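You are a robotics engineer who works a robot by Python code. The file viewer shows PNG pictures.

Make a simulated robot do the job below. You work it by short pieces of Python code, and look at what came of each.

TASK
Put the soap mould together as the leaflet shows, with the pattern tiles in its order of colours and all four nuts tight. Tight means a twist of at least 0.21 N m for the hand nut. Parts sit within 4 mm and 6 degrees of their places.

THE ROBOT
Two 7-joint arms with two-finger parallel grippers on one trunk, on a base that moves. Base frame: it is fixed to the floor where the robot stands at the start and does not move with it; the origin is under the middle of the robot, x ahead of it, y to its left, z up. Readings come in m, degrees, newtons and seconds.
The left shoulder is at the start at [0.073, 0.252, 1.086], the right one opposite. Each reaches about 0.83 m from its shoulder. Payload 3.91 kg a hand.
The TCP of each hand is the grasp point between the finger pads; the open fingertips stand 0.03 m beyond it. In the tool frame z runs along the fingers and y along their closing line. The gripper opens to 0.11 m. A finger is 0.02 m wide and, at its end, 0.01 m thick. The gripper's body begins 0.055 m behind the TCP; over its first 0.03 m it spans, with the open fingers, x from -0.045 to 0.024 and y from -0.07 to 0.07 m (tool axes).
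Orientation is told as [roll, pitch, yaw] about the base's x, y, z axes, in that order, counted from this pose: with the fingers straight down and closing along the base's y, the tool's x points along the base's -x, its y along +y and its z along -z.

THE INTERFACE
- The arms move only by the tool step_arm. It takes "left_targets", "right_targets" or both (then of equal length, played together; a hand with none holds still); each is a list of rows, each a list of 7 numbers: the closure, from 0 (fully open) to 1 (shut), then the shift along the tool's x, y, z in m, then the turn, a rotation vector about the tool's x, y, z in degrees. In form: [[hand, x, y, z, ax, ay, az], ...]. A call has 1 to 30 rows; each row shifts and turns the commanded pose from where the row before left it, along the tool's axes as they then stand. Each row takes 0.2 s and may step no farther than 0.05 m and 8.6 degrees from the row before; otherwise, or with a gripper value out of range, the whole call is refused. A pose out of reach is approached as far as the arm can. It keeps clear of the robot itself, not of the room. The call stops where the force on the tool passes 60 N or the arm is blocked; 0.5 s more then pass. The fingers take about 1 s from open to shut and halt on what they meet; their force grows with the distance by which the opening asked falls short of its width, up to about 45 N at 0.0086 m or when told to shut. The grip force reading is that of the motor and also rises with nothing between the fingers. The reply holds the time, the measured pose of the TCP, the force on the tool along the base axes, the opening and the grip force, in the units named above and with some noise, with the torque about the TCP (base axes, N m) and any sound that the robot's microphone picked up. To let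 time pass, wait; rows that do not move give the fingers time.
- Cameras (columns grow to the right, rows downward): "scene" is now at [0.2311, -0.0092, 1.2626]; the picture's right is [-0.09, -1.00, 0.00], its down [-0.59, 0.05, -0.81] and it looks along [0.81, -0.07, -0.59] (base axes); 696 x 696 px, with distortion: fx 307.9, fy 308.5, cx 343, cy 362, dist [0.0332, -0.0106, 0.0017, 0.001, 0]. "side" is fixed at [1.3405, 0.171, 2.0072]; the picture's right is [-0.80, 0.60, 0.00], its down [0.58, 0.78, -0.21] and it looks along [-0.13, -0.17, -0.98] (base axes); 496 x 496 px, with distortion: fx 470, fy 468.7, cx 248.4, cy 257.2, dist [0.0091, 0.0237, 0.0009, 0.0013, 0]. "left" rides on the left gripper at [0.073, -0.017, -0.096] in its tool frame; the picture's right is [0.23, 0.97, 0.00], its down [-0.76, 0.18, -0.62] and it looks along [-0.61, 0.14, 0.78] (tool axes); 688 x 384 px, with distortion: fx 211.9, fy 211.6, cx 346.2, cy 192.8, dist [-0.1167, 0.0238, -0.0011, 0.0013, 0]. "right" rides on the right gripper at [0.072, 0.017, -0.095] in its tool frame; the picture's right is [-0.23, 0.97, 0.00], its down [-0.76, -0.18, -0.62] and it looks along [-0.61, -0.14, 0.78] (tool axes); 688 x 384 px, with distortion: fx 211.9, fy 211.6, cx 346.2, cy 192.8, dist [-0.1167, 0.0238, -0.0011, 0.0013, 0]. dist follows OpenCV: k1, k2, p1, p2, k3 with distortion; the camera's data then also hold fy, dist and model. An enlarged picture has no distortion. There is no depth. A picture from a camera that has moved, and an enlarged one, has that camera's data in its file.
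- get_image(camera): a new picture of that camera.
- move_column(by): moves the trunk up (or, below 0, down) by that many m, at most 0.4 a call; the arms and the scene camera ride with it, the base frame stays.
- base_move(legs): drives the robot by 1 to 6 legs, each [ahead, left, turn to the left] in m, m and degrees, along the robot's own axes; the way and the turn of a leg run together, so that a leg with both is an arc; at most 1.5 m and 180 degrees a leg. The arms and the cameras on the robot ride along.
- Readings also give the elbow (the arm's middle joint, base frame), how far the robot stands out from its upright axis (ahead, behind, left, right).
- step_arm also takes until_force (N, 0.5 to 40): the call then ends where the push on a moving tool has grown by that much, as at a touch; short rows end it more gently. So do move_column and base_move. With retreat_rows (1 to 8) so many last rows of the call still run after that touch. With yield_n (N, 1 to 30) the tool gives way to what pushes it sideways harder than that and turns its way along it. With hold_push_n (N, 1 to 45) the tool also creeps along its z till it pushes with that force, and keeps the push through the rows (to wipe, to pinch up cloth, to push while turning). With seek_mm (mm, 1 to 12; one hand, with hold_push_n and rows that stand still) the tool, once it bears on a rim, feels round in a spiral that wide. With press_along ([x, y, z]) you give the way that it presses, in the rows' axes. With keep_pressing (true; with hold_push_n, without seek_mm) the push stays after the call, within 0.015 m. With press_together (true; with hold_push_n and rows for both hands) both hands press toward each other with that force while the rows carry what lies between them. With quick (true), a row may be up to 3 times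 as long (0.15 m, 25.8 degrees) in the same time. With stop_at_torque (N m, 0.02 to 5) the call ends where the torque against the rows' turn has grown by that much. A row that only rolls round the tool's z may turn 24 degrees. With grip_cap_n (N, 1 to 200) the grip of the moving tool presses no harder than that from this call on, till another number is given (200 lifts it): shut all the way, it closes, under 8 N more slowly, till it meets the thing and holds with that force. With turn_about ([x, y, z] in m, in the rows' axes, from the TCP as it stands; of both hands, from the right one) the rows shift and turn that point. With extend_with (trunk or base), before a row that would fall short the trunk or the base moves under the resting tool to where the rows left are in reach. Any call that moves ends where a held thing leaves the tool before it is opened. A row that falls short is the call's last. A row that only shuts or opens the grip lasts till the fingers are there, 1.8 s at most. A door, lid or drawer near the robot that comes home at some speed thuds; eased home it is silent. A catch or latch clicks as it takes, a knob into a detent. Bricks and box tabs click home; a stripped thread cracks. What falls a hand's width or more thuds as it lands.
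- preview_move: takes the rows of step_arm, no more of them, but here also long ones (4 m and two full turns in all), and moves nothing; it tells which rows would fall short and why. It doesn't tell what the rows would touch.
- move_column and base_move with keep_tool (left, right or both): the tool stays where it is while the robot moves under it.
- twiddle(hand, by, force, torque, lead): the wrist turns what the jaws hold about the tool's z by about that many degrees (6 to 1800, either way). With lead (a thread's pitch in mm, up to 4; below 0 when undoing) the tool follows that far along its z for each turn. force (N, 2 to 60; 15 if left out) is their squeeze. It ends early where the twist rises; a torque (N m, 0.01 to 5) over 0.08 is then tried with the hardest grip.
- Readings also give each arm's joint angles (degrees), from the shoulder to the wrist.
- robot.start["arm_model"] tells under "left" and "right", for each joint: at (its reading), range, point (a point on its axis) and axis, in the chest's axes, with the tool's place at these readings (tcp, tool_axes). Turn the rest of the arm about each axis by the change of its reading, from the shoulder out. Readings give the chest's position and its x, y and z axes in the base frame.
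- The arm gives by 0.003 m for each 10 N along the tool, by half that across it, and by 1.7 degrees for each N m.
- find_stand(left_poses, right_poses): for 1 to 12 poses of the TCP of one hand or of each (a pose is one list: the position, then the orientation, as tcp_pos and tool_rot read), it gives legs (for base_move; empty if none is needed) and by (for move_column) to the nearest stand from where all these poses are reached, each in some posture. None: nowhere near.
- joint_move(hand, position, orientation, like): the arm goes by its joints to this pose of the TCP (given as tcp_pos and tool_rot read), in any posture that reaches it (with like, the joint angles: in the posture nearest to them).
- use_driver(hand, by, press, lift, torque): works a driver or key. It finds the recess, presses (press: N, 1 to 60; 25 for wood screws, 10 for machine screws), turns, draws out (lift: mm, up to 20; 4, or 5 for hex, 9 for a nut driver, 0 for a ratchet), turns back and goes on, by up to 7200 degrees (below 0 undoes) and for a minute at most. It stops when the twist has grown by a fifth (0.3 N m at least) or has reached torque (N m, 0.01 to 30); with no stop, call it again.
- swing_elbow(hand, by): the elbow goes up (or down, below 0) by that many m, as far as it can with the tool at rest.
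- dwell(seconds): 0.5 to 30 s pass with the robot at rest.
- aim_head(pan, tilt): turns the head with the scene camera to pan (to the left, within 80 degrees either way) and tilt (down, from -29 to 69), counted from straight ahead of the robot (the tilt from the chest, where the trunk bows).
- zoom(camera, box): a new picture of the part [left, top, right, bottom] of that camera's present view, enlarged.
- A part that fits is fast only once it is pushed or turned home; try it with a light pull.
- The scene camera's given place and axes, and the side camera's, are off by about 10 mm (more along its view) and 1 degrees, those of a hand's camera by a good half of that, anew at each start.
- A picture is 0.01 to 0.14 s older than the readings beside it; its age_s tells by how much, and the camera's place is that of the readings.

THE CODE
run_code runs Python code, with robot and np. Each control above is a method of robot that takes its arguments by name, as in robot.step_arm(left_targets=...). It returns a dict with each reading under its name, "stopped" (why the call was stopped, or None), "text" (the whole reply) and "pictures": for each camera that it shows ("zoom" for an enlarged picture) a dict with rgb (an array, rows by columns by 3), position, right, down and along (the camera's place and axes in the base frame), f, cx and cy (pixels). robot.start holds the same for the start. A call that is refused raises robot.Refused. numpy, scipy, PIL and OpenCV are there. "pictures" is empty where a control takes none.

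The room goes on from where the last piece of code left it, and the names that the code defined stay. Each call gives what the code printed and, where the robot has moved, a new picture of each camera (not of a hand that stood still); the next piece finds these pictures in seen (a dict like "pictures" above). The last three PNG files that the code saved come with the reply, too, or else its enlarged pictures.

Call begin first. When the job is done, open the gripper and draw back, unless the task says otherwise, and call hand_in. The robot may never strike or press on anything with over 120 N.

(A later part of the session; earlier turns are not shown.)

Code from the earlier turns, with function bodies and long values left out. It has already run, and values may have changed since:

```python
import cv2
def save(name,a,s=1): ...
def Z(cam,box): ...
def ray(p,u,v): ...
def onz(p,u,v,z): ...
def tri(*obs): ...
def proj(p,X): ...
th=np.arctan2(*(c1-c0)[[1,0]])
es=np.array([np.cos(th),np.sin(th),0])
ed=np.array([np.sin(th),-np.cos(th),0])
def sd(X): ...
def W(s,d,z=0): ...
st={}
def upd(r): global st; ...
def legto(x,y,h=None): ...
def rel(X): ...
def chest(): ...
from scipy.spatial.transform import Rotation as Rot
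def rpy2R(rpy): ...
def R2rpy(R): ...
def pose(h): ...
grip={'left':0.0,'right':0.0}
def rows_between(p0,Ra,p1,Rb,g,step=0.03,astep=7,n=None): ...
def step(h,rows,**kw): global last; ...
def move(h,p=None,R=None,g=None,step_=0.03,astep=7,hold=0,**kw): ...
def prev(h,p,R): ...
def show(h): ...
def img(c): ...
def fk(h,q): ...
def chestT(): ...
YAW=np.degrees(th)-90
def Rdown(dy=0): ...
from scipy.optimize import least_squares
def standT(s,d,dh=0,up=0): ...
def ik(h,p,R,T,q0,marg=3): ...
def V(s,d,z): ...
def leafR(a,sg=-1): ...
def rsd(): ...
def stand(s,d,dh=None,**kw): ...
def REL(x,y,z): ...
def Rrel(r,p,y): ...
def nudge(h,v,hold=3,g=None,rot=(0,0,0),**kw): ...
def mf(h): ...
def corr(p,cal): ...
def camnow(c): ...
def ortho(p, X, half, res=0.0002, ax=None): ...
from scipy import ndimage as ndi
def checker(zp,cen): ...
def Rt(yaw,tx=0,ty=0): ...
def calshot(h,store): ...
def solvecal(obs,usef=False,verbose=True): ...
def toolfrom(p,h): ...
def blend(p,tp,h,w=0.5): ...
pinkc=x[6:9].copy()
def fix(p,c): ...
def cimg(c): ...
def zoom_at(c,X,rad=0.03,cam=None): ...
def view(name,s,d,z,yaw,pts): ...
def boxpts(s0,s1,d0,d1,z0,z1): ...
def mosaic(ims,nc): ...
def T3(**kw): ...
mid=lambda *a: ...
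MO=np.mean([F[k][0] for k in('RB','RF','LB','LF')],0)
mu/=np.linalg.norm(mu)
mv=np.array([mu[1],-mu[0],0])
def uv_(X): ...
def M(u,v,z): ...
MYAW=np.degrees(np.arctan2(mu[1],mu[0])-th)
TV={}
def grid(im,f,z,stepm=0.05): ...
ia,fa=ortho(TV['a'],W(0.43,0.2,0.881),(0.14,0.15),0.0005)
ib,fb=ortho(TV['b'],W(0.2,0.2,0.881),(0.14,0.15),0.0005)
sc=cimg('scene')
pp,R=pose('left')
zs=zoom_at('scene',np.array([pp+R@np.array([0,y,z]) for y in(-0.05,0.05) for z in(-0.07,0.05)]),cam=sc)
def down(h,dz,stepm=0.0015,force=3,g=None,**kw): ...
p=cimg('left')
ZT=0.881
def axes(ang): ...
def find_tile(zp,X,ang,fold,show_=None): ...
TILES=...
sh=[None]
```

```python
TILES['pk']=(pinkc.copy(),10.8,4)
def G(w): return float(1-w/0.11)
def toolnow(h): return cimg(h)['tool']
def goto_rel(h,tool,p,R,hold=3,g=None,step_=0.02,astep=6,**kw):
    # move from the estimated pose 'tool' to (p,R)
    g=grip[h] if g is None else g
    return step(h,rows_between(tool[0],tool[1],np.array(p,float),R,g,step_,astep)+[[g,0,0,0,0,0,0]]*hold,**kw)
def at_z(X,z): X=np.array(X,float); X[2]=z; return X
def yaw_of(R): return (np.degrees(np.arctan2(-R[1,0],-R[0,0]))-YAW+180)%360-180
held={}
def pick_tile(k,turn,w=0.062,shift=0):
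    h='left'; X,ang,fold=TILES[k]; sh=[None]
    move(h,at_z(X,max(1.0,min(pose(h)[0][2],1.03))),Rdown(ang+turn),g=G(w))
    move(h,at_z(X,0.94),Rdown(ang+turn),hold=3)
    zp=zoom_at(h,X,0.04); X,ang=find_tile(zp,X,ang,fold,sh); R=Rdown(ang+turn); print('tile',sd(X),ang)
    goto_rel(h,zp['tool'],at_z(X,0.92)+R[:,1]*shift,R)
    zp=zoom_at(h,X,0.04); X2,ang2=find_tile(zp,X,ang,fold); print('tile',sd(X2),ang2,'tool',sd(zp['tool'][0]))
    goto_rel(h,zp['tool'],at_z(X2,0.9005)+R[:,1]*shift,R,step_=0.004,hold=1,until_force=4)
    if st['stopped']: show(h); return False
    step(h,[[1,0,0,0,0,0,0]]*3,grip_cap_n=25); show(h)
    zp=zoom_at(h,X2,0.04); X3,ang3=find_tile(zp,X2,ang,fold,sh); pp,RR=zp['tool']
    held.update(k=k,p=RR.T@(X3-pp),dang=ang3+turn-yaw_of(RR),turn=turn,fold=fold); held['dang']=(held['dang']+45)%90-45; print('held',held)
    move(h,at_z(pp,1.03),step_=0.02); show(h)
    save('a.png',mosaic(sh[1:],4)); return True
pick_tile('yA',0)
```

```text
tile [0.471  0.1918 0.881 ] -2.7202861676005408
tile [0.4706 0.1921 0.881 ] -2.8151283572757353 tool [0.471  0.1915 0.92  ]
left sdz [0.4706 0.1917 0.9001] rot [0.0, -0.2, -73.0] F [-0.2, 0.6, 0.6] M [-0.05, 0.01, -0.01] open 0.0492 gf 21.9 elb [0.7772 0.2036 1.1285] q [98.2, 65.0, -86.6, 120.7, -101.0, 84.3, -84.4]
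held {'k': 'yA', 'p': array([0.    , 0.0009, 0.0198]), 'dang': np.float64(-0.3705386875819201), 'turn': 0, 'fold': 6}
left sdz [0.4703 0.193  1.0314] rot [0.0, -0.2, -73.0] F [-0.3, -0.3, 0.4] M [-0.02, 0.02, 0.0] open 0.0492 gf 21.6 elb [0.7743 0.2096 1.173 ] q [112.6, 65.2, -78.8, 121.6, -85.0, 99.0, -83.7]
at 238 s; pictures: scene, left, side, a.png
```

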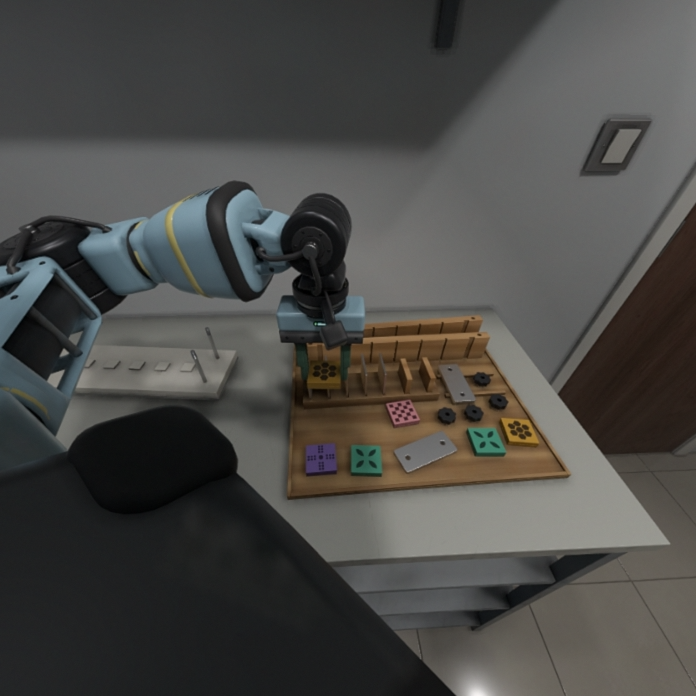

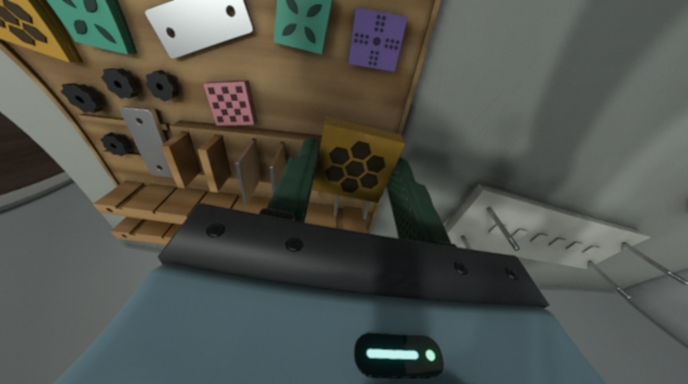

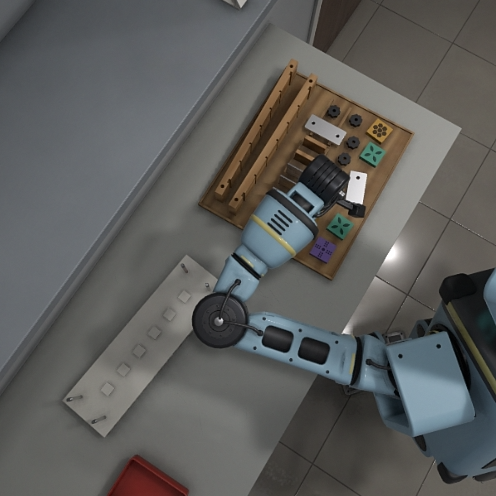

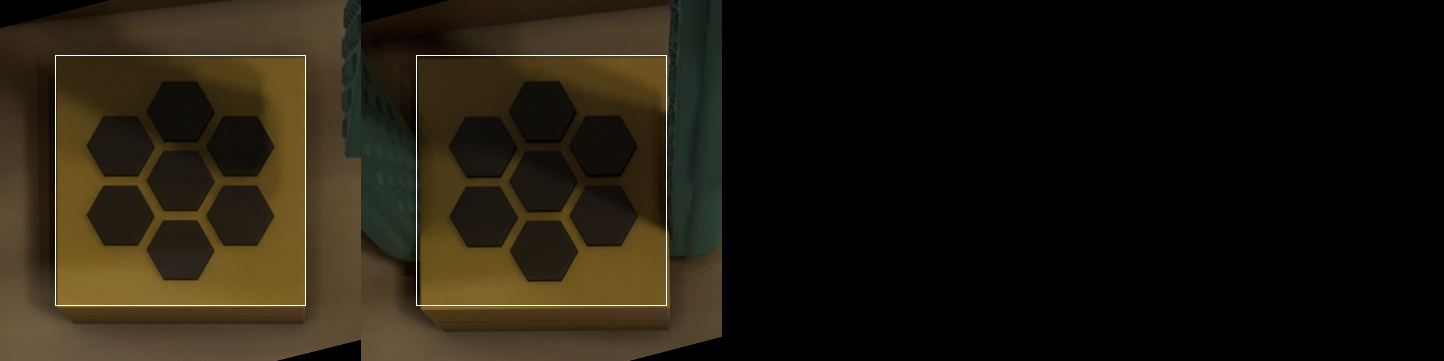

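```python
PITCH=0.05464; ZB=0.8865; ZBOSS=0.8906
def ub(i): return (3.5-i)*PITCH   # i=1..6 from the left
def sample(p,X):
    uv=proj(p,X.reshape(-1,3)).astype(np.float32); g=p['rgb'].astype(np.float32).sum(2)
    out=cv2.remap(g,uv[:,0].reshape(X.shape[:2]),uv[:,1].reshape(X.shape[:2]),cv2.INTER_CUBIC,borderValue=float('nan')); return out
def edge_off(p,A,B,nrm,rng=0.002,pol=-1,n=24):
    ts=np.arange(-rng,rng+1e-9,0.00005); P_=A+np.linspace(0,1,n)[:,None]*(B-A)
    g=sample(p,P_[:,None,:]+ts[None,:,None]*nrm)
    if np.isnan(g).any(): return None,0
    pr=np.log(np.maximum(g,3)).mean(0); gr=ndi.gaussian_filter1d(pr,3,order=1); gr=np.abs(gr) if pol==0 else gr*pol
    i=np.argmax(gr[4:-4])+4; return ts[i],gr[i]*20
def mould_fit(views,half=0.012,apply=True,rot=True):
    global MO,mu,mv,MYAW
    A_=[];b_=[]
    for p,i in views:
        out=[]
        for nu,nv in [(1,0),(-1,0),(0,1),(0,-1)]:
            cu,cv_=ub(i)+nu*half,nv*half; tu,tv=-nv*half*0.7,nu*half*0.7
            o,s=edge_off(p,M(cu-tu,cv_-tv,ZBOSS),M(cu+tu,cv_+tv,ZBOSS),nu*mu+nv*mv); out.append((None if o is None else round(o*1000,2),round(float(s),2)))
            if o is not None and s>0.03: A_.append([nu,nv,nv*cu-nu*cv_,1]); b_.append(o)
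        print('boss',i,out)
    A_=np.array(A_,float);b_=np.array(b_); uc=np.mean([ub(i) for _,i in views]); A_[:,2]-=A_[:,1]*uc
    reg=np.diag([1e-3,1e-3,0.03 if rot else 100,0.3])
    r=least_squares(lambda x:np.r_[A_@x-b_,reg@x]*1000,np.zeros(4),loss='soft_l1',f_scale=0.2,x_scale=1e-3); du,dv,dt,dh=r.x
    print('du,dv mm',round(du*1000,2),round(dv*1000,2),'dth',round(np.degrees(dt),2),'dhalf',round(dh*1000,2),'res',np.round((A_@r.x-b_)*1000,2))
    if apply:
        cen=MO+uc*mu+du*mu+dv*mv; mu=mu+dt*mv; mu/=np.linalg.norm(mu); mv=np.array([mu[1],-mu[0],0]); MO=cen-uc*mu; MYAW=np.degrees(np.arctan2(mu[1],mu[0])-th)
    return du,dv,dt
def draw_model(p,X,half,res,segs,z=None):
    im,f=ortho(p,X,half,res,ax=mu); im=np.ascontiguousarray(im); o,_=ray(p,0,0); hx,hy=(half,half) if np.isscalar(half) else half
    def px(Q):
        Q=o+(Q-o)*(X[2]-o[2])/(Q[2]-o[2]); return (int(round(((hx-(Q-X)@mu)/res)*16)),int(round(((hy-(Q-X)@mv)/res)*16)))
    for a,b in segs: cv2.line(im,px(a),px(b),(255,0,0),1,cv2.LINE_AA,4)
    return im
def rect(u,v,hu,hv,z):
    c=[M(u+a*hu,v+b*hv,z) for a,b in [(1,1),(1,-1),(-1,-1),(-1,1)]]; return [(c[i],c[(i+1)%4]) for i in range(4)]
R=Rdown(MYAW)
move('left',M(ub(5),0,1.03),R); move('left',M(ub(5),0,0.99),R,hold=3); show('left')
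vs=[(zoom_at('left',M(ub(i),0,ZBOSS),0.03),i) for i in (5,6,3)]
mould_fit(vs,apply=False)
save('a.png',mosaic([draw_model(p,M(ub(i),0,ZBOSS),0.025,0.00015,rect(ub(i),0,.012,.012,ZBOSS)) for p,i in vs],4))
```

```text
left sdz [0.8229 0.3435 0.989 ] rot [0.1, -0.2, -75.3] F [0.2, -0.3, 0.7] M [0.01, -0.01, -0.03] open 0.0492 gf 21.8 elb [0.9556 0.0634 1.1765] q [107.9, 106.1, -84.2, 95.4, -88.6, 90.0, -153.5]
boss 5 [(np.float64(0.75), 0.99), (np.float64(-0.75), 0.3), (np.float64(0.3), 0.01), (np.float64(0.5), 0.65)]
boss 6 [(np.float64(0.9), 1.22), (np.float64(-0.8), 0.48), (np.float64(-0.35), 0.4), (np.float64(0.15), 0.71)]
boss 3 [(np.float64(0.55), 0.42), (np.float64(-0.75), 0.49), (np.float64(-1.4), 0.42), (np.float64(1.2), 0.7)]
du,dv mm 0.74 -0.71 dth -0.36 dhalf -0.06 res [-0.07 -0.05  0.04 -0.22 -0.    0.04  0.04  0.13 -0.05  0.06  0.02]
at 242 s; pictures: scene, left, side, a.png
```

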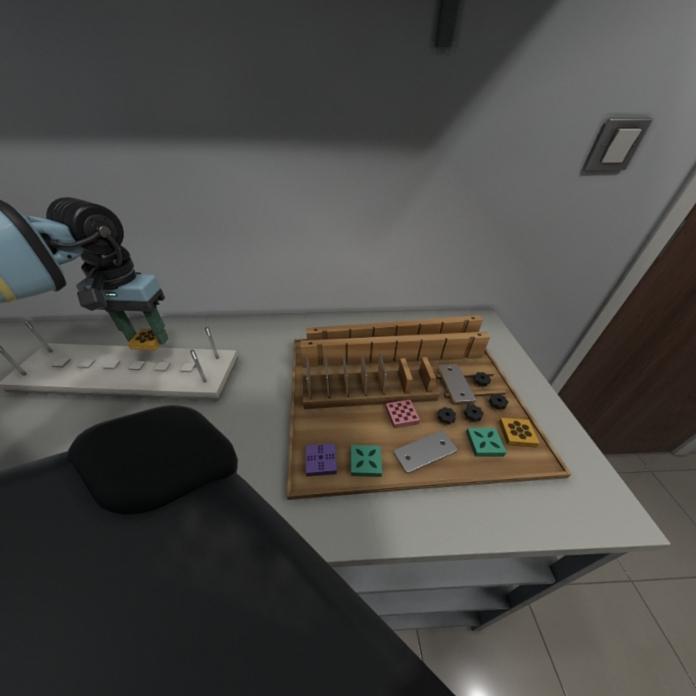

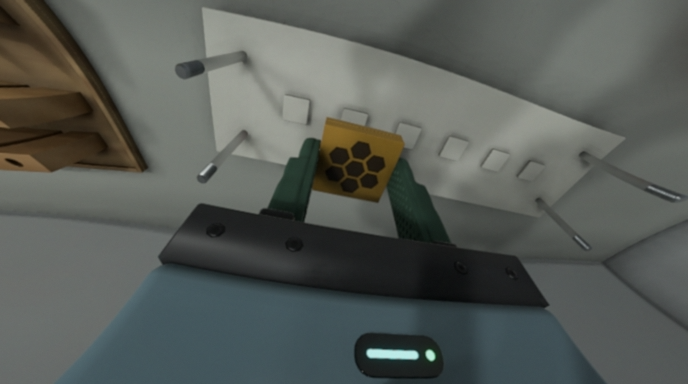

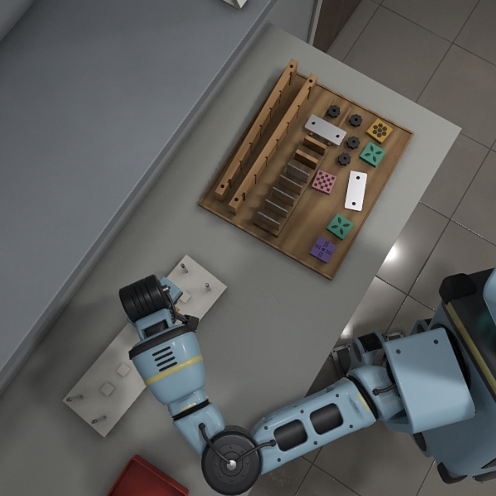

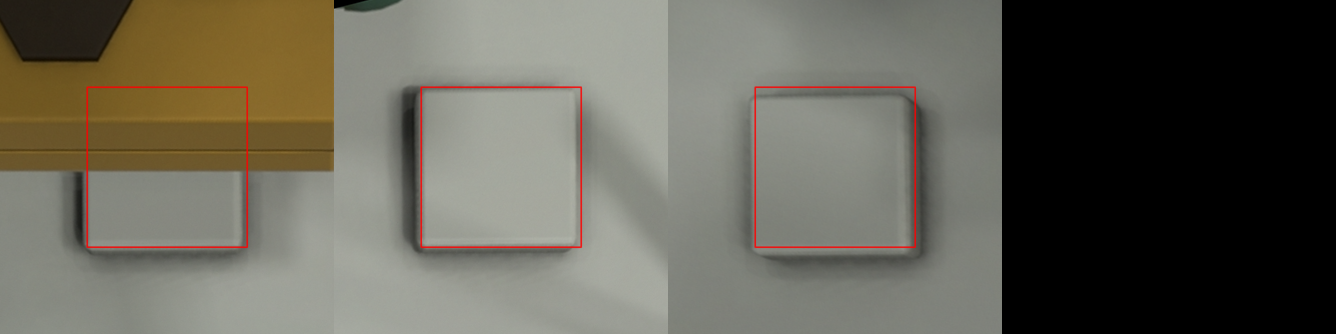

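```python
mould_fit(vs)
held['p']=np.array([0.0002,0.0004,0.0198]); held['dang']=0
def aim_tile(i,turn,z):
    R=Rdown(MYAW+turn-held['dang']); p=M(ub(i),0,0)-R@(held['p']*[1,1,0]); p[2]=z; return p,R
goto_rel('left',vs[0][0]['tool'],*aim_tile(5,0,0.935))
vs=[(zoom_at('left',M(ub(i),0,ZBOSS),0.03),i) for i in (6,)]
mould_fit(vs,rot=False); tool=vs[0][0]['tool']; print(uv_(tool[0]),R2rpy(tool[1])-[0,0,YAW+MYAW])
save('a.png',mosaic([draw_model(p,M(ub(i),0,ZBOSS),0.025,0.00015,rect(ub(i),0,.012,.012,ZBOSS)) for p,i in vs],1))
goto_rel('left',tool,*aim_tile(5,0,0.928)); tool=toolnow('left'); print(uv_(tool[0]),R2rpy(tool[1])-[0,0,YAW+MYAW])
down('left',0.014,0.0007,3); show('left'); tool=toolnow('left'); print(uv_(tool[0]))
```

```text
boss 5 [(np.float64(0.75), 0.99), (np.float64(-0.75), 0.3), (np.float64(0.3), 0.01), (np.float64(0.5), 0.65)]
boss 6 [(np.float64(0.9), 1.22), (np.float64(-0.8), 0.48), (np.float64(-0.35), 0.4), (np.float64(0.15), 0.71)]
boss 3 [(np.float64(0.55), 0.42), (np.float64(-0.75), 0.49), (np.float64(-1.4), 0.42), (np.float64(1.2), 0.7)]
du,dv mm 0.74 -0.71 dth -0.36 dhalf -0.06 res [-0.07 -0.05  0.04 -0.22 -0.    0.04  0.04  0.13 -0.05  0.06  0.02]
boss 6 [(np.float64(0.55), 2.18), (np.float64(-0.15), 0.48), (np.float64(-0.45), 0.35), (np.float64(0.2), 0.64)]
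du,dv mm 0.35 -0.32 dth 0.0 dhalf 0.04 res [-0.16 -0.16  0.16  0.16]
[-0.0809 -0.0001  0.9353] [ 0.1968 -0.1369 -0.004 ]
[-0.0833  0.0005  0.9286] [-0.4159  0.3629  0.0139]
STOP: stopped in row 10 (left hand): the force on the tool changed by as much as was asked; the commanded pose now lies on the row's line, as far along as the tool got
left sdz [0.8223 0.3416 0.9228] rot [-0.4, 0.2, -75.0] F [-0.2, 0.6, -0.8] M [0.02, -0.03, -0.02] open 0.0492 gf 22.0 elb [0.9541 0.0695 1.172 ] q [105.0, 105.3, -92.8, 94.6, -88.1, 78.7, -153.3]
[-0.0833  0.0005  0.9224]
at 247 s; pictures: scene, left, side, a.png
```

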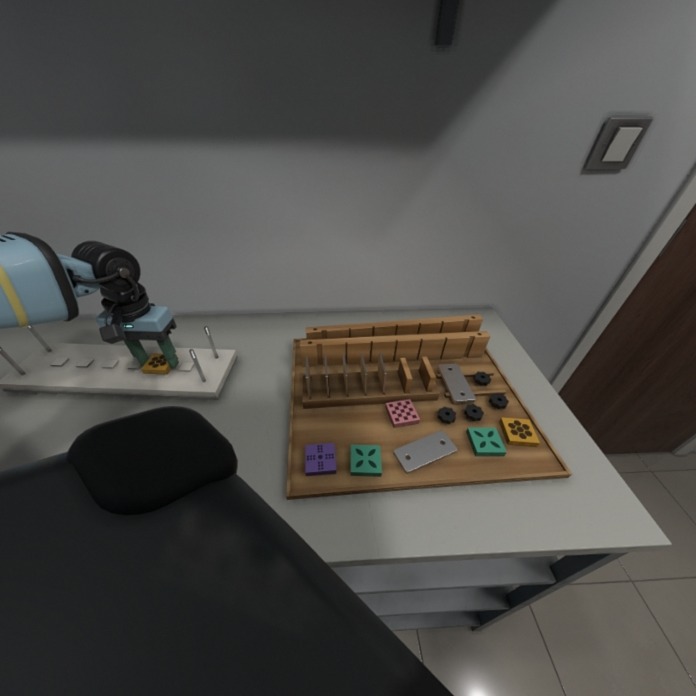

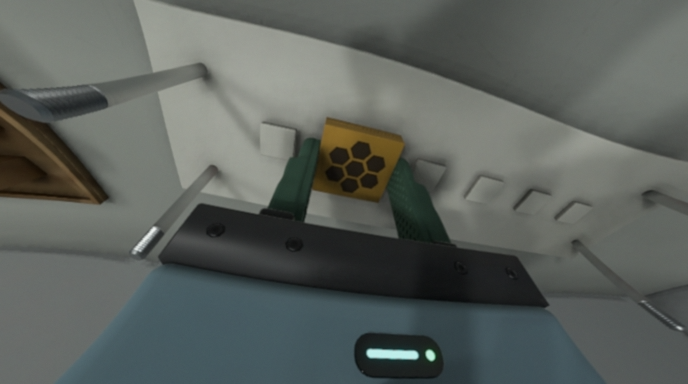

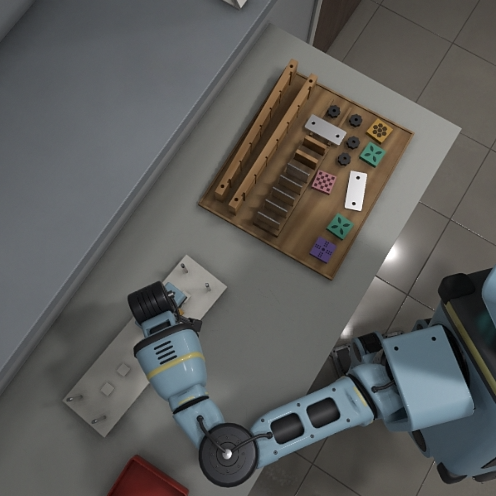

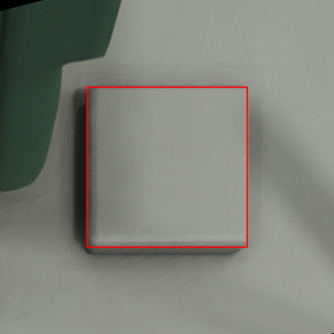

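```python
def tile_err(i,turn,refs):
    vs=[(zoom_at('left',M(ub(j),0,ZBOSS),0.03),j) for j in refs]; mould_fit(vs,rot=False); pp,R=vs[0][0]['tool']
    c=uv_(pp+R@(held['p']*[1,1,0]+[0,0,0.03])); e=np.array([c[0]-ub(i),c[1]]); ea=(yaw_of(R)+held['dang']-turn-MYAW+180)%360-180
    print('err mm',(e*1000).round(2),'ang',round(ea,2),'z',round(pp[2],4),'tilt',np.degrees([R[:,2]@mu,R[:,2]@mv]).round(2)); return e,ea
for it in range(3):
    e,ea=tile_err(5,0,(6,))
    if np.abs(e).max()<0.0003 and it>0: break
    nudge('left',-e[0]*mu-e[1]*mv+[0,0,0.001*(it==0)])
down('left',0.008,0.0007,3); show('left'); tile_err(5,0,(6,))
```

```text
boss 6 [(np.float64(-0.3), 2.23), (np.float64(0.7), 0.51), (np.float64(-0.1), 0.34), (np.float64(-0.05), 0.63)]
du,dv mm -0.5 -0.02 dth 0.0 dhalf 0.06 res [-0.14 -0.14  0.14  0.14]
err mm [-0.63  0.18] ang -0.03 z 0.9224 tilt [-0.36 -0.31]
boss 6 [(np.float64(0.95), 2.38), (np.float64(-0.45), 0.51), (np.float64(0.7), 0.34), (np.float64(-0.8), 0.62)]
du,dv mm 0.7 0.75 dth 0.0 dhalf 0.1 res [-0.15 -0.15  0.15  0.15]
err mm [-0.75 -0.82] ang 0.05 z 0.9241 tilt [-0.39 -0.36]
boss 6 [(np.float64(0.05), 2.22), (np.float64(0.35), 0.47), (np.float64(0.15), 0.34), (np.float64(-0.35), 0.64)]
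du,dv mm -0.15 0.25 dth 0.0 dhalf 0.05 res [-0.15 -0.15  0.15  0.15]
err mm [0.27 0.33] ang 0.09 z 0.9235 tilt [-0.38 -0.34]
STOP: stopped in row 8 (left hand): the force on the tool changed by as much as was asked; the commanded pose now lies on the row's line, as far along as the tool got
left sdz [0.8232 0.3412 0.9209] rot [-0.3, 0.3, -74.8] F [1.1, -0.4, -0.4] M [0.0, -0.03, -0.03] open 0.0492 gf 21.3 elb [0.9536 0.0727 1.1692] q [104.6, 105.2, -92.9, 94.5, -88.0, 78.1, -153.4]
boss 6 [(np.float64(-0.25), 2.09), (np.float64(0.75), 0.51), (np.float64(-0.4), 0.36), (np.float64(0.3), 0.63)]
du,dv mm -0.5 -0.35 dth 0.0 dhalf 0.1 res [-0.15 -0.15  0.15  0.15]
err mm [-0.05  0.17] ang 0.06 z 0.9204 tilt [-0.32 -0.27]
at 251 s; pictures: scene, side, 278_zoom.png, 280_zoom.png, 283_zoom.png
```

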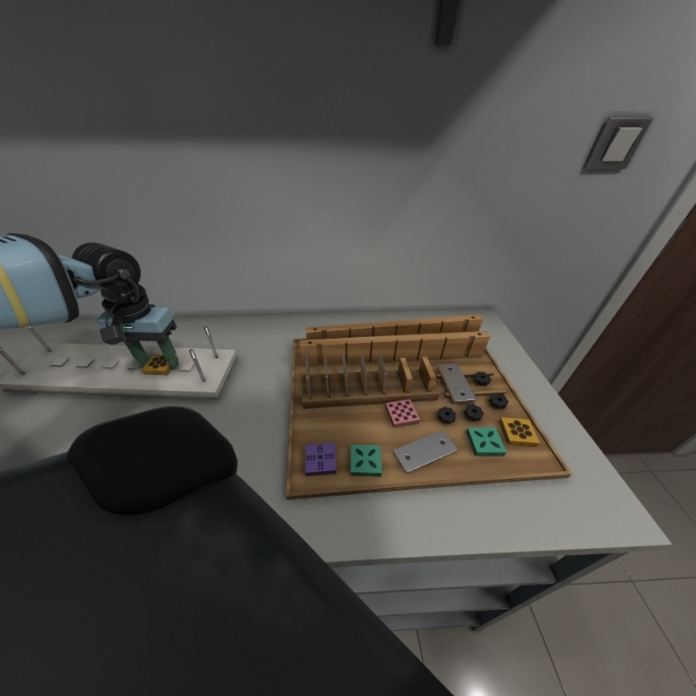

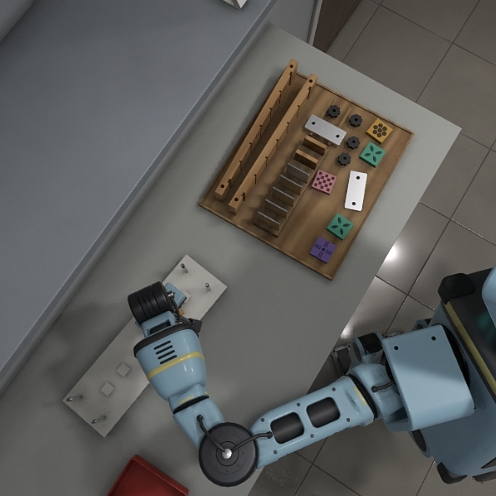

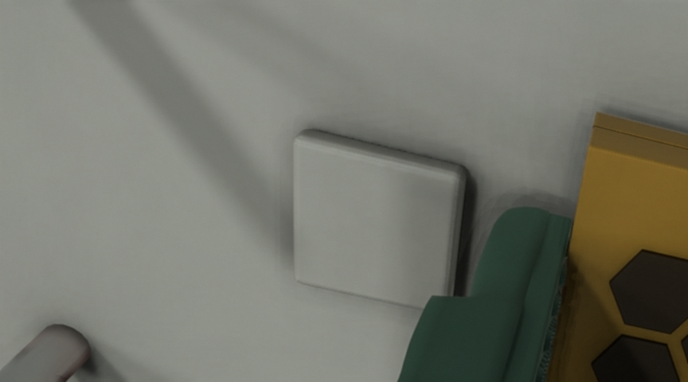

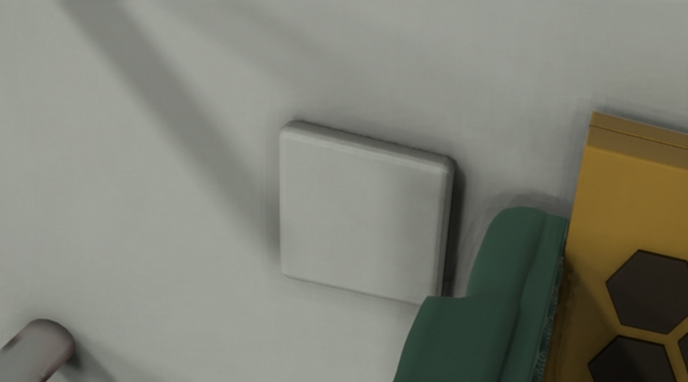

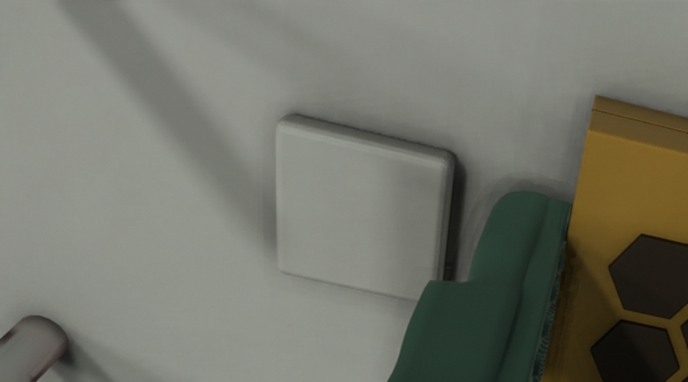

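```python
for i in range(4):
    nudge('left',[0,0,-0.001]); print(uv_(st['left_tcp_pos']),mf('left'),st['left_moment'])
    if mf('left')[2]>7: break
print(uv_(toolnow('left')[0]))
sc=cimg('scene'); zs=zoom_at('scene',M(ub(5),0,0.89),0.04,cam=sc); save('a.png',zs['rgb'])
```

```text
[-0.0822  0.0003  0.9208] [-0.02  0.45  2.12] [-0.05, -0.1, 0.03]
[-0.0823  0.0002  0.9207] [-0.28 -0.07  4.61] [-0.06, -0.12, 0.03]
[-0.0823  0.0002  0.9206] [0.25 0.41 6.78] [-0.12, -0.13, 0.0]
[-0.0824  0.0002  0.9206] [0.39 0.84 9.27] [-0.09, -0.16, 0.02]
[-0.0822  0.0001  0.9206]
at 255 s; pictures: scene, side, a.png
```

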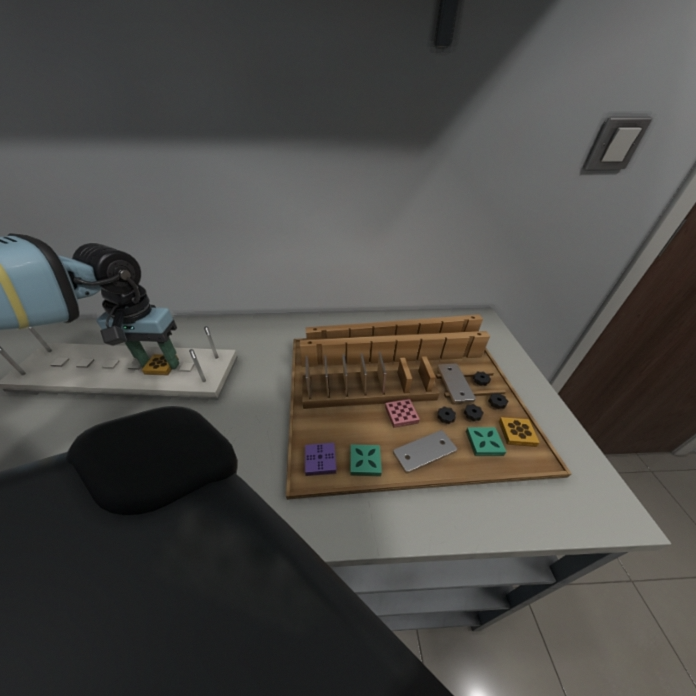

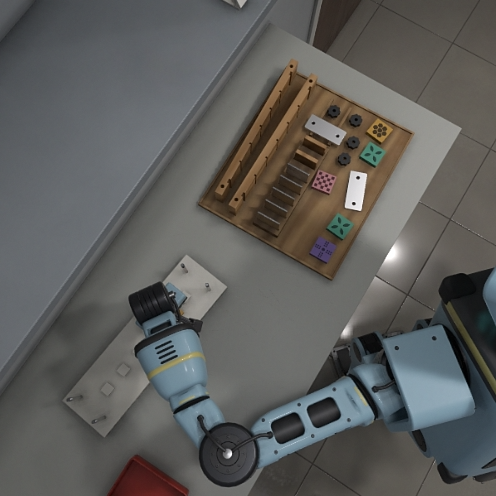

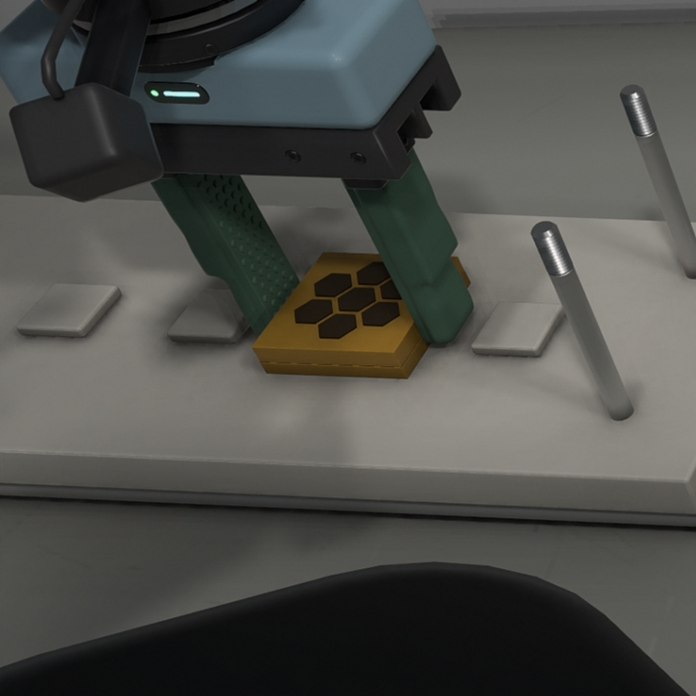

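```python
def release_tile(w=0.056):
    f=mf('left')[2]
    if f>2: nudge('left',[0,0,(f-1.5)*0.00038],hold=2)
    step('left',[[G(w),0,0,0,0,0,0]]*3); nudge('left',[0,0,0.012],hold=0); nudge('left',[0,0,0.02],hold=3,g=G(0.075))
def check_tile(i,fold,refs):
    zp=zoom_at('left',M(ub(i),0,0.9),0.04); sh=[None]
    if refs: mould_fit([(zoom_at('left',M(ub(j),0,ZBOSS),0.03),j) for j in refs],rot=False)
    X,ang=find_tile(zp,M(ub(i),0,0.9005),MYAW,fold,sh); print('placed',(uv_(X)-[ub(i),0,0])*1000,ang-MYAW); return sh[1]
release_tile(); move('left',M(ub(5),0,0.99),g=0,hold=3); save('a.png',check_tile(5,6,(6,4)))
```

```text
boss 6 [(np.float64(0.3), 1.47), (np.float64(-0.2), 0.51), (np.float64(-0.45), 0.42), (np.float64(0.25), 0.74)]
boss 4 [(np.float64(-0.15), 0.67), (np.float64(-0.05), 0.6), (np.float64(-0.5), 0.45), (np.float64(0.35), 0.71)]
du,dv mm 0.08 -0.39 dth -0.0 dhalf -0.07 res [-0.29  0.05 -0.    0.07  0.16 -0.1   0.05 -0.03]
placed [ -0.0749   0.2483 900.5   ] 0.24222273602909983
at 259 s; pictures: scene, left, side, a.png
```

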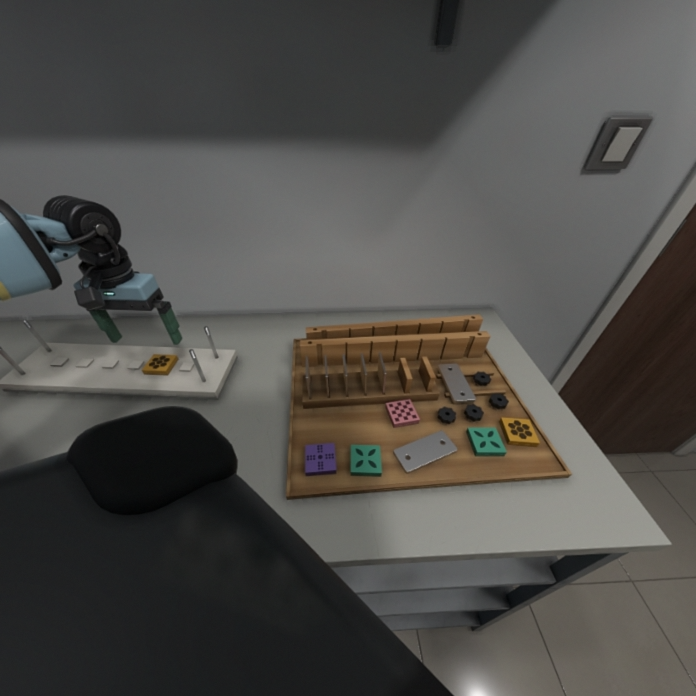

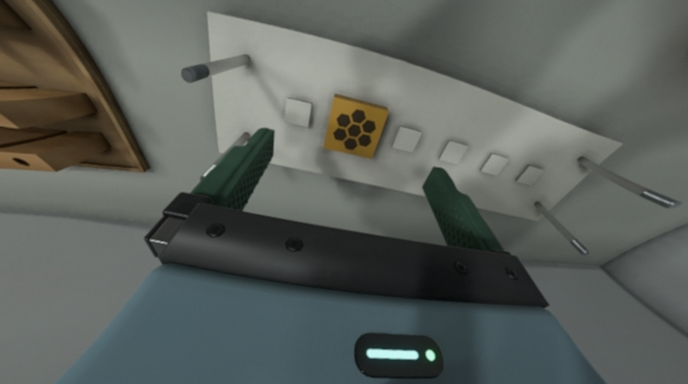

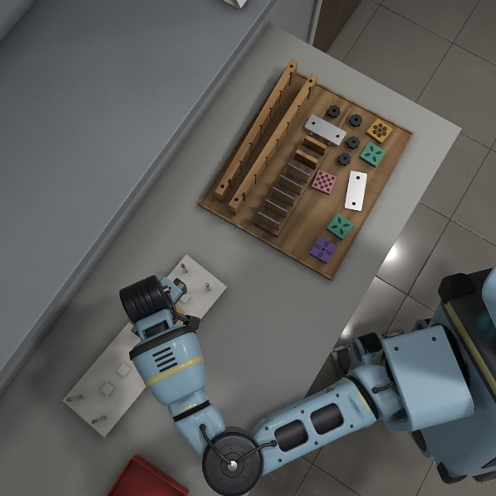

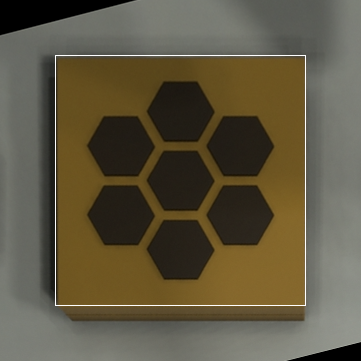

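```python
def hp(im):
    g=np.log(cv2.GaussianBlur(im.astype(np.float32).sum(2),(0,0),1.5)+6); return g-cv2.GaussianBlur(g,(0,0),7)
def tmpl(zp,X,ang): return hp(ortho(zp,X,0.026,0.00012,ax=axes(ang)[0])[0])
def match_tile(zp,X,ang,T):
    X=np.array(X,float)
    for it in range(2):
        im,f=ortho(zp,X,0.026,0.00012,ax=axes(ang)[0]); I=hp(im); n=I.shape[0]; c=(n-1)/2; m=22
        if it==0:
            r=cv2.matchTemplate(I,T[m+8:-m-8,m+8:-m-8],cv2.TM_CCOEFF_NORMED); j,i=np.unravel_index(np.argmax(r),r.shape); w=np.array([[1,0,i-8],[0,1,j-8]],np.float32)
        else: w=np.array([[1,0,m],[0,1,m]],np.float32)
        cc,w=cv2.findTransformECC(T[m:-m,m:-m].copy(),I,w,cv2.MOTION_EUCLIDEAN,(3,60,1e-6),None,3)
        q=w@np.array([c-m,c-m,1]); X=f(q[0],q[1]); ang-=np.degrees(np.arctan2(w[1,0],w[0,0]))
    return X,ang,cc
TPL={}
def pick_tile(k,turn,w=0.060,shift=0):
    h='left'; X,ang,fold=TILES[k]; sh=[None]
    move(h,at_z(pose(h)[0],1.03))
    move(h,at_z(X,1.03),Rdown(ang+turn),g=G(0.09),step_=0.04)
    move(h,at_z(X,0.96),Rdown(ang+turn),hold=3)
    zp=zoom_at(h,X,0.04); X,ang=find_tile(zp,X,ang,fold,sh); R=Rdown(ang+turn); print('tile',sd(X),ang); T=TPL[k]=tmpl(zp,X,ang)
    goto_rel(h,zp['tool'],at_z(X,0.92)+R[:,1]*shift,R,g=G(w))
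    zp=zoom_at(h,X,0.04); X2,ang2,cc=match_tile(zp,X,ang,T); print('tile',sd(X2),ang2,cc,'tool',sd(zp['tool'][0]))
    goto_rel(h,zp['tool'],at_z(X2,0.9008)+R[:,1]*shift,R,step_=0.004,hold=1,until_force=4)
    if st['stopped']: show(h); return False
    step(h,[[1,0,0,0,0,0,0]]*3,grip_cap_n=25); show(h)
    zp=zoom_at(h,X2,0.04); X3,ang3,cc=match_tile(zp,X2,ang,T); pp,RR=zp['tool']
    im=ortho(zp,X3,0.036,0.0002,ax=axes(ang3)[0])[0]; cv2.rectangle(im,(55,55),(305,305),(255,255,255),1); sh.append(im)
    held.update(k=k,p=RR.T@(X3-pp),dang=(ang3+turn-yaw_of(RR)+45)%90-45,fold=fold,z=pp[2]); print('held',held,cc)
    move(h,at_z(pp,1.03),step_=0.025)
    save('a.png',mosaic(sh[1:],2)); return True
move('left',at_z(pose('left')[0],1.04)); move('left',W(0.5,0.2,1.04),Rdown(70),step_=0.04)
print(prev('left',at_z(TILES['yB'][0],0.9),Rdown(84)))
```

```text
every row is in reach
at 263 s; pictures: scene, left, side
```

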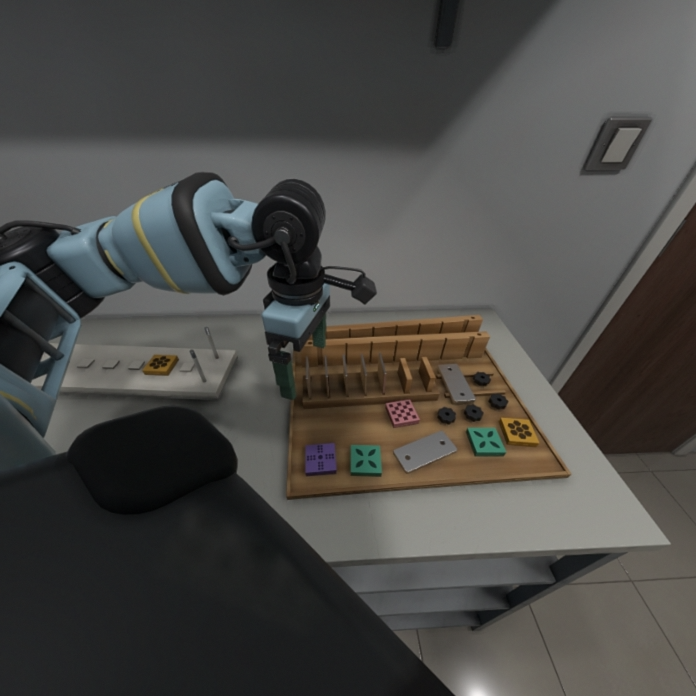

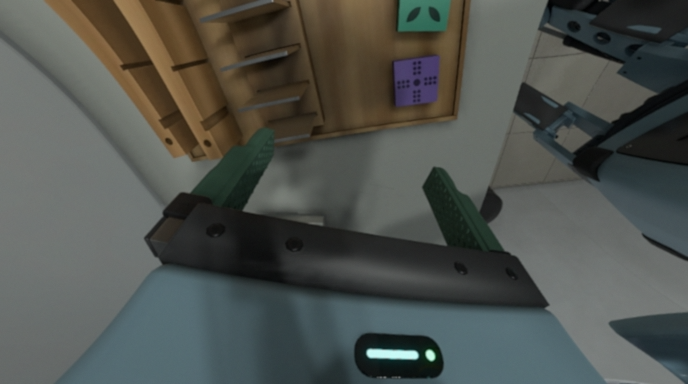

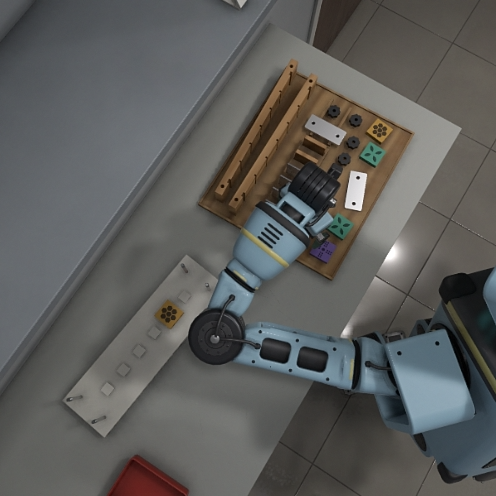

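```python
pick_tile('yB',90)
```

```text
tile [0.1234 0.1679 0.881 ] -6.076475696888556
tile [0.1235 0.1673 0.881 ] -6.01815343063503 0.9850693476896204 tool [0.1233 0.1667 0.92  ]
left sdz [0.1224 0.1689 0.9011] rot [-0.2, -0.2, 13.6] F [-1.1, -1.6, 0.0] M [-0.02, -0.01, -0.02] open 0.049 gf 26.7 elb [0.4252 0.1124 1.1194] q [104.3, -1.0, -85.2, 42.0, -100.0, 86.4, -11.0]
held {'k': 'yB', 'p': array([-0.0006,  0.0005,  0.0203]), 'dang': np.float64(0.15923747437314262), 'turn': 0, 'fold': 6, 'z': np.float64(0.901338620494155)} 0.9554276705215724
at 273 s; pictures: scene, left, side, a.png
```

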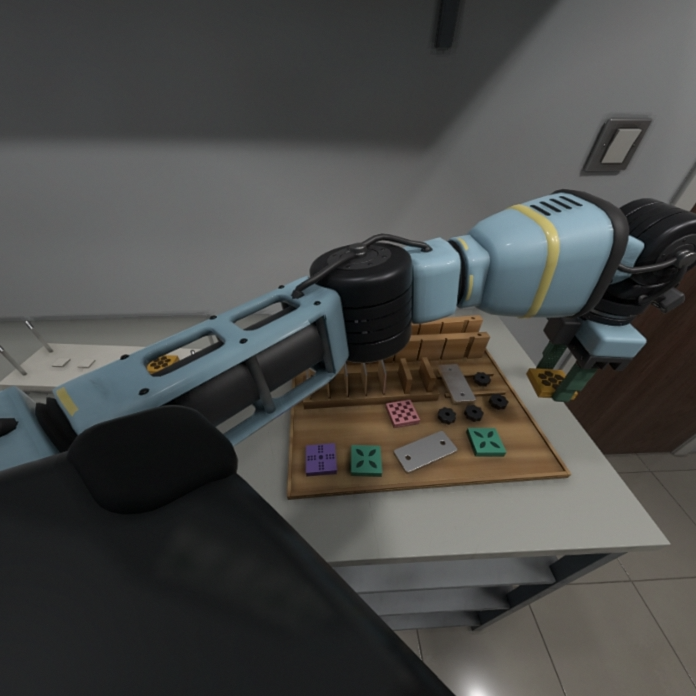

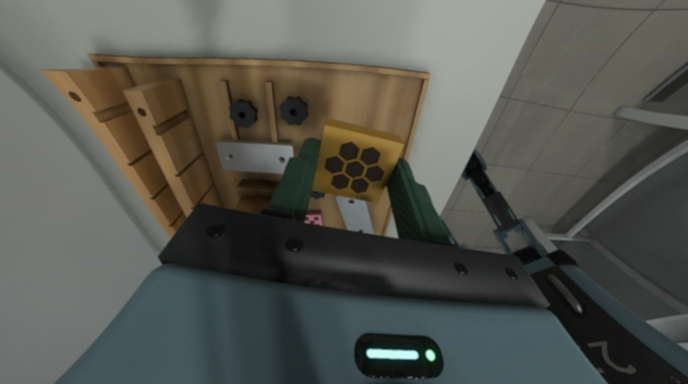

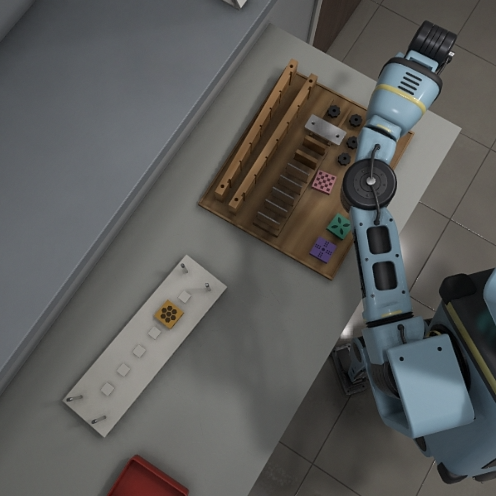

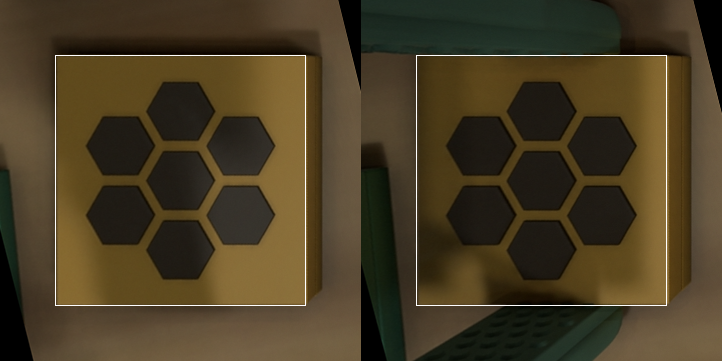

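```python
ZTT=0.9005
PL={5:(np.array([-0.00007,0.00025]),'yA')}
def locate(ref):
    global MO
    if ref[0]=='b':
        p=zoom_at('left',M(ub(ref[1]),0,ZBOSS),0.03); 
        import io,contextlib
        with contextlib.redirect_stdout(io.StringIO()) as o: mould_fit([(p,ref[1])],rot=False)
        print('  ',o.getvalue().split('\n')[-2])
    else:
        j=ref[1]; X0=M(ub(j)+PL[j][0][0],PL[j][0][1],ZTT); p=zoom_at('left',X0,0.04)
        X,a,cc=match_tile(p,X0,MYAW,TPL[PL[j][1]]); print('   ref',((uv_(X)-uv_(X0))*1000).round(2),round(a-MYAW,2),round(cc,2)); MO=MO+(X-X0)*[1,1,0]
    return p
def tile_err(i,turn,ref):
    pp,R=locate(ref)['tool']
    c=uv_(pp+R@(held['p']*[1,1,0]+[0,0,0.03])); e=np.array([c[0]-ub(i),c[1]]); ea=(yaw_of(R)+held['dang']-turn-MYAW+180)%360-180
    print('err mm',(e*1000).round(2),'ang',round(ea,2),'z',round(pp[2],4),'tilt',np.degrees([R[:,2]@mu,R[:,2]@mv]).round(2)); return e,ea,pp[2]
def place_tile(i,turn,ref):
    h='left'; zs=held['z']+0.0200
    p,R=aim_tile(i,turn,1.03); move(h,p,R,step_=0.04)
    move(h,at_z(p,0.96),R,hold=3); v=locate(ref)
    goto_rel(h,v['tool'],*aim_tile(i,turn,zs+0.0075))
    for att in range(3):
        for it in range(4):
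            e,ea,z=tile_err(i,turn,ref)
            if np.abs(e).max()<0.00035 and abs(ea)<0.4: break
            nudge(h,-0.8*(e[0]*mu+e[1]*mv),rot=(0,0,-ea if abs(ea)>0.3 else 0))
        down(h,z-zs+0.004,0.0007,3); nudge(h,[0,0,-0.002])
        e,ea,z=tile_err(i,turn,ref); print('sunk to',round((z-zs)*1000,1),'mm over seat; F',mf(h))
        if z<zs+0.0011: return True
        nudge(h,[0,0,0.005])
    return False
zp=None
move('left',W(0.45,0.2,1.04),Rdown(86),step_=0.04); stand(0.62,-0.315)
ok=place_tile(1,90,('b',2)); print(ok); show('left')
sc=cimg('scene'); zs=zoom_at('scene',M(ub(1),0,0.89),0.04,cam=sc); save('a.png',zs['rgb'],0.7)
```

```text
stand [  0.614   -0.3157 -42.1405] None t 1.8
   du,dv mm -0.65 1.99 dth -0.0 dhalf -0.19 res [ 0.01  0.01 -0.  ]
   du,dv mm -0.6 1.1 dth 0.0 dhalf -0.12 res [ 0.08  0.08 -0.07 -0.07]
err mm [0.45 0.03] ang 0.06 z 0.9293 tilt [-0.04  0.01]
   du,dv mm -0.45 -0.32 dth 0.0 dhalf -0.09 res [ 0.06  0.06 -0.06 -0.06]
err mm [-0.58  0.14] ang 0.02 z 0.9295 tilt [-0.03  0.02]
   du,dv mm 0.45 -0.02 dth 0.0 dhalf -0.09 res [ 0.06  0.06 -0.06 -0.06]
err mm [0.41 0.08] ang 0.05 z 0.9294 tilt [-0.05  0.  ]
   du,dv mm 0.0 -0.02 dth 0.0 dhalf -0.09 res [ 0.06  0.06 -0.06 -0.06]
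err mm [0.41 0.12] ang 0.05 z 0.9294 tilt [-0.05  0.01]
STOP: stopped in row 16 (left hand): the force on the tool changed by as much as was asked; the commanded pose now lies on the row's line, as far along as the tool got
   du,dv mm 0.02 -0.57 dth 0.0 dhalf -0.05 res [ 0.08  0.08 -0.07 -0.07]
err mm [-0.07  0.08] ang 0.05 z 0.9205 tilt [-0.    0.09]
sunk to -0.8 mm over seat; F [0.54 0.21 4.9 ]
True
left sdz [1.0387 0.3607 0.9215] rot [-0.2, 0.1, 15.0] F [0.3, 0.1, 5.2] M [-0.05, -0.06, 0.0] open 0.049 gf 26.2 elb [1.059  0.0594 1.1748] q [106.7, 107.2, -97.4, 75.4, -84.6, 77.2, -85.1]
at 291 s; pictures: scene, right, left, side, a.png
```

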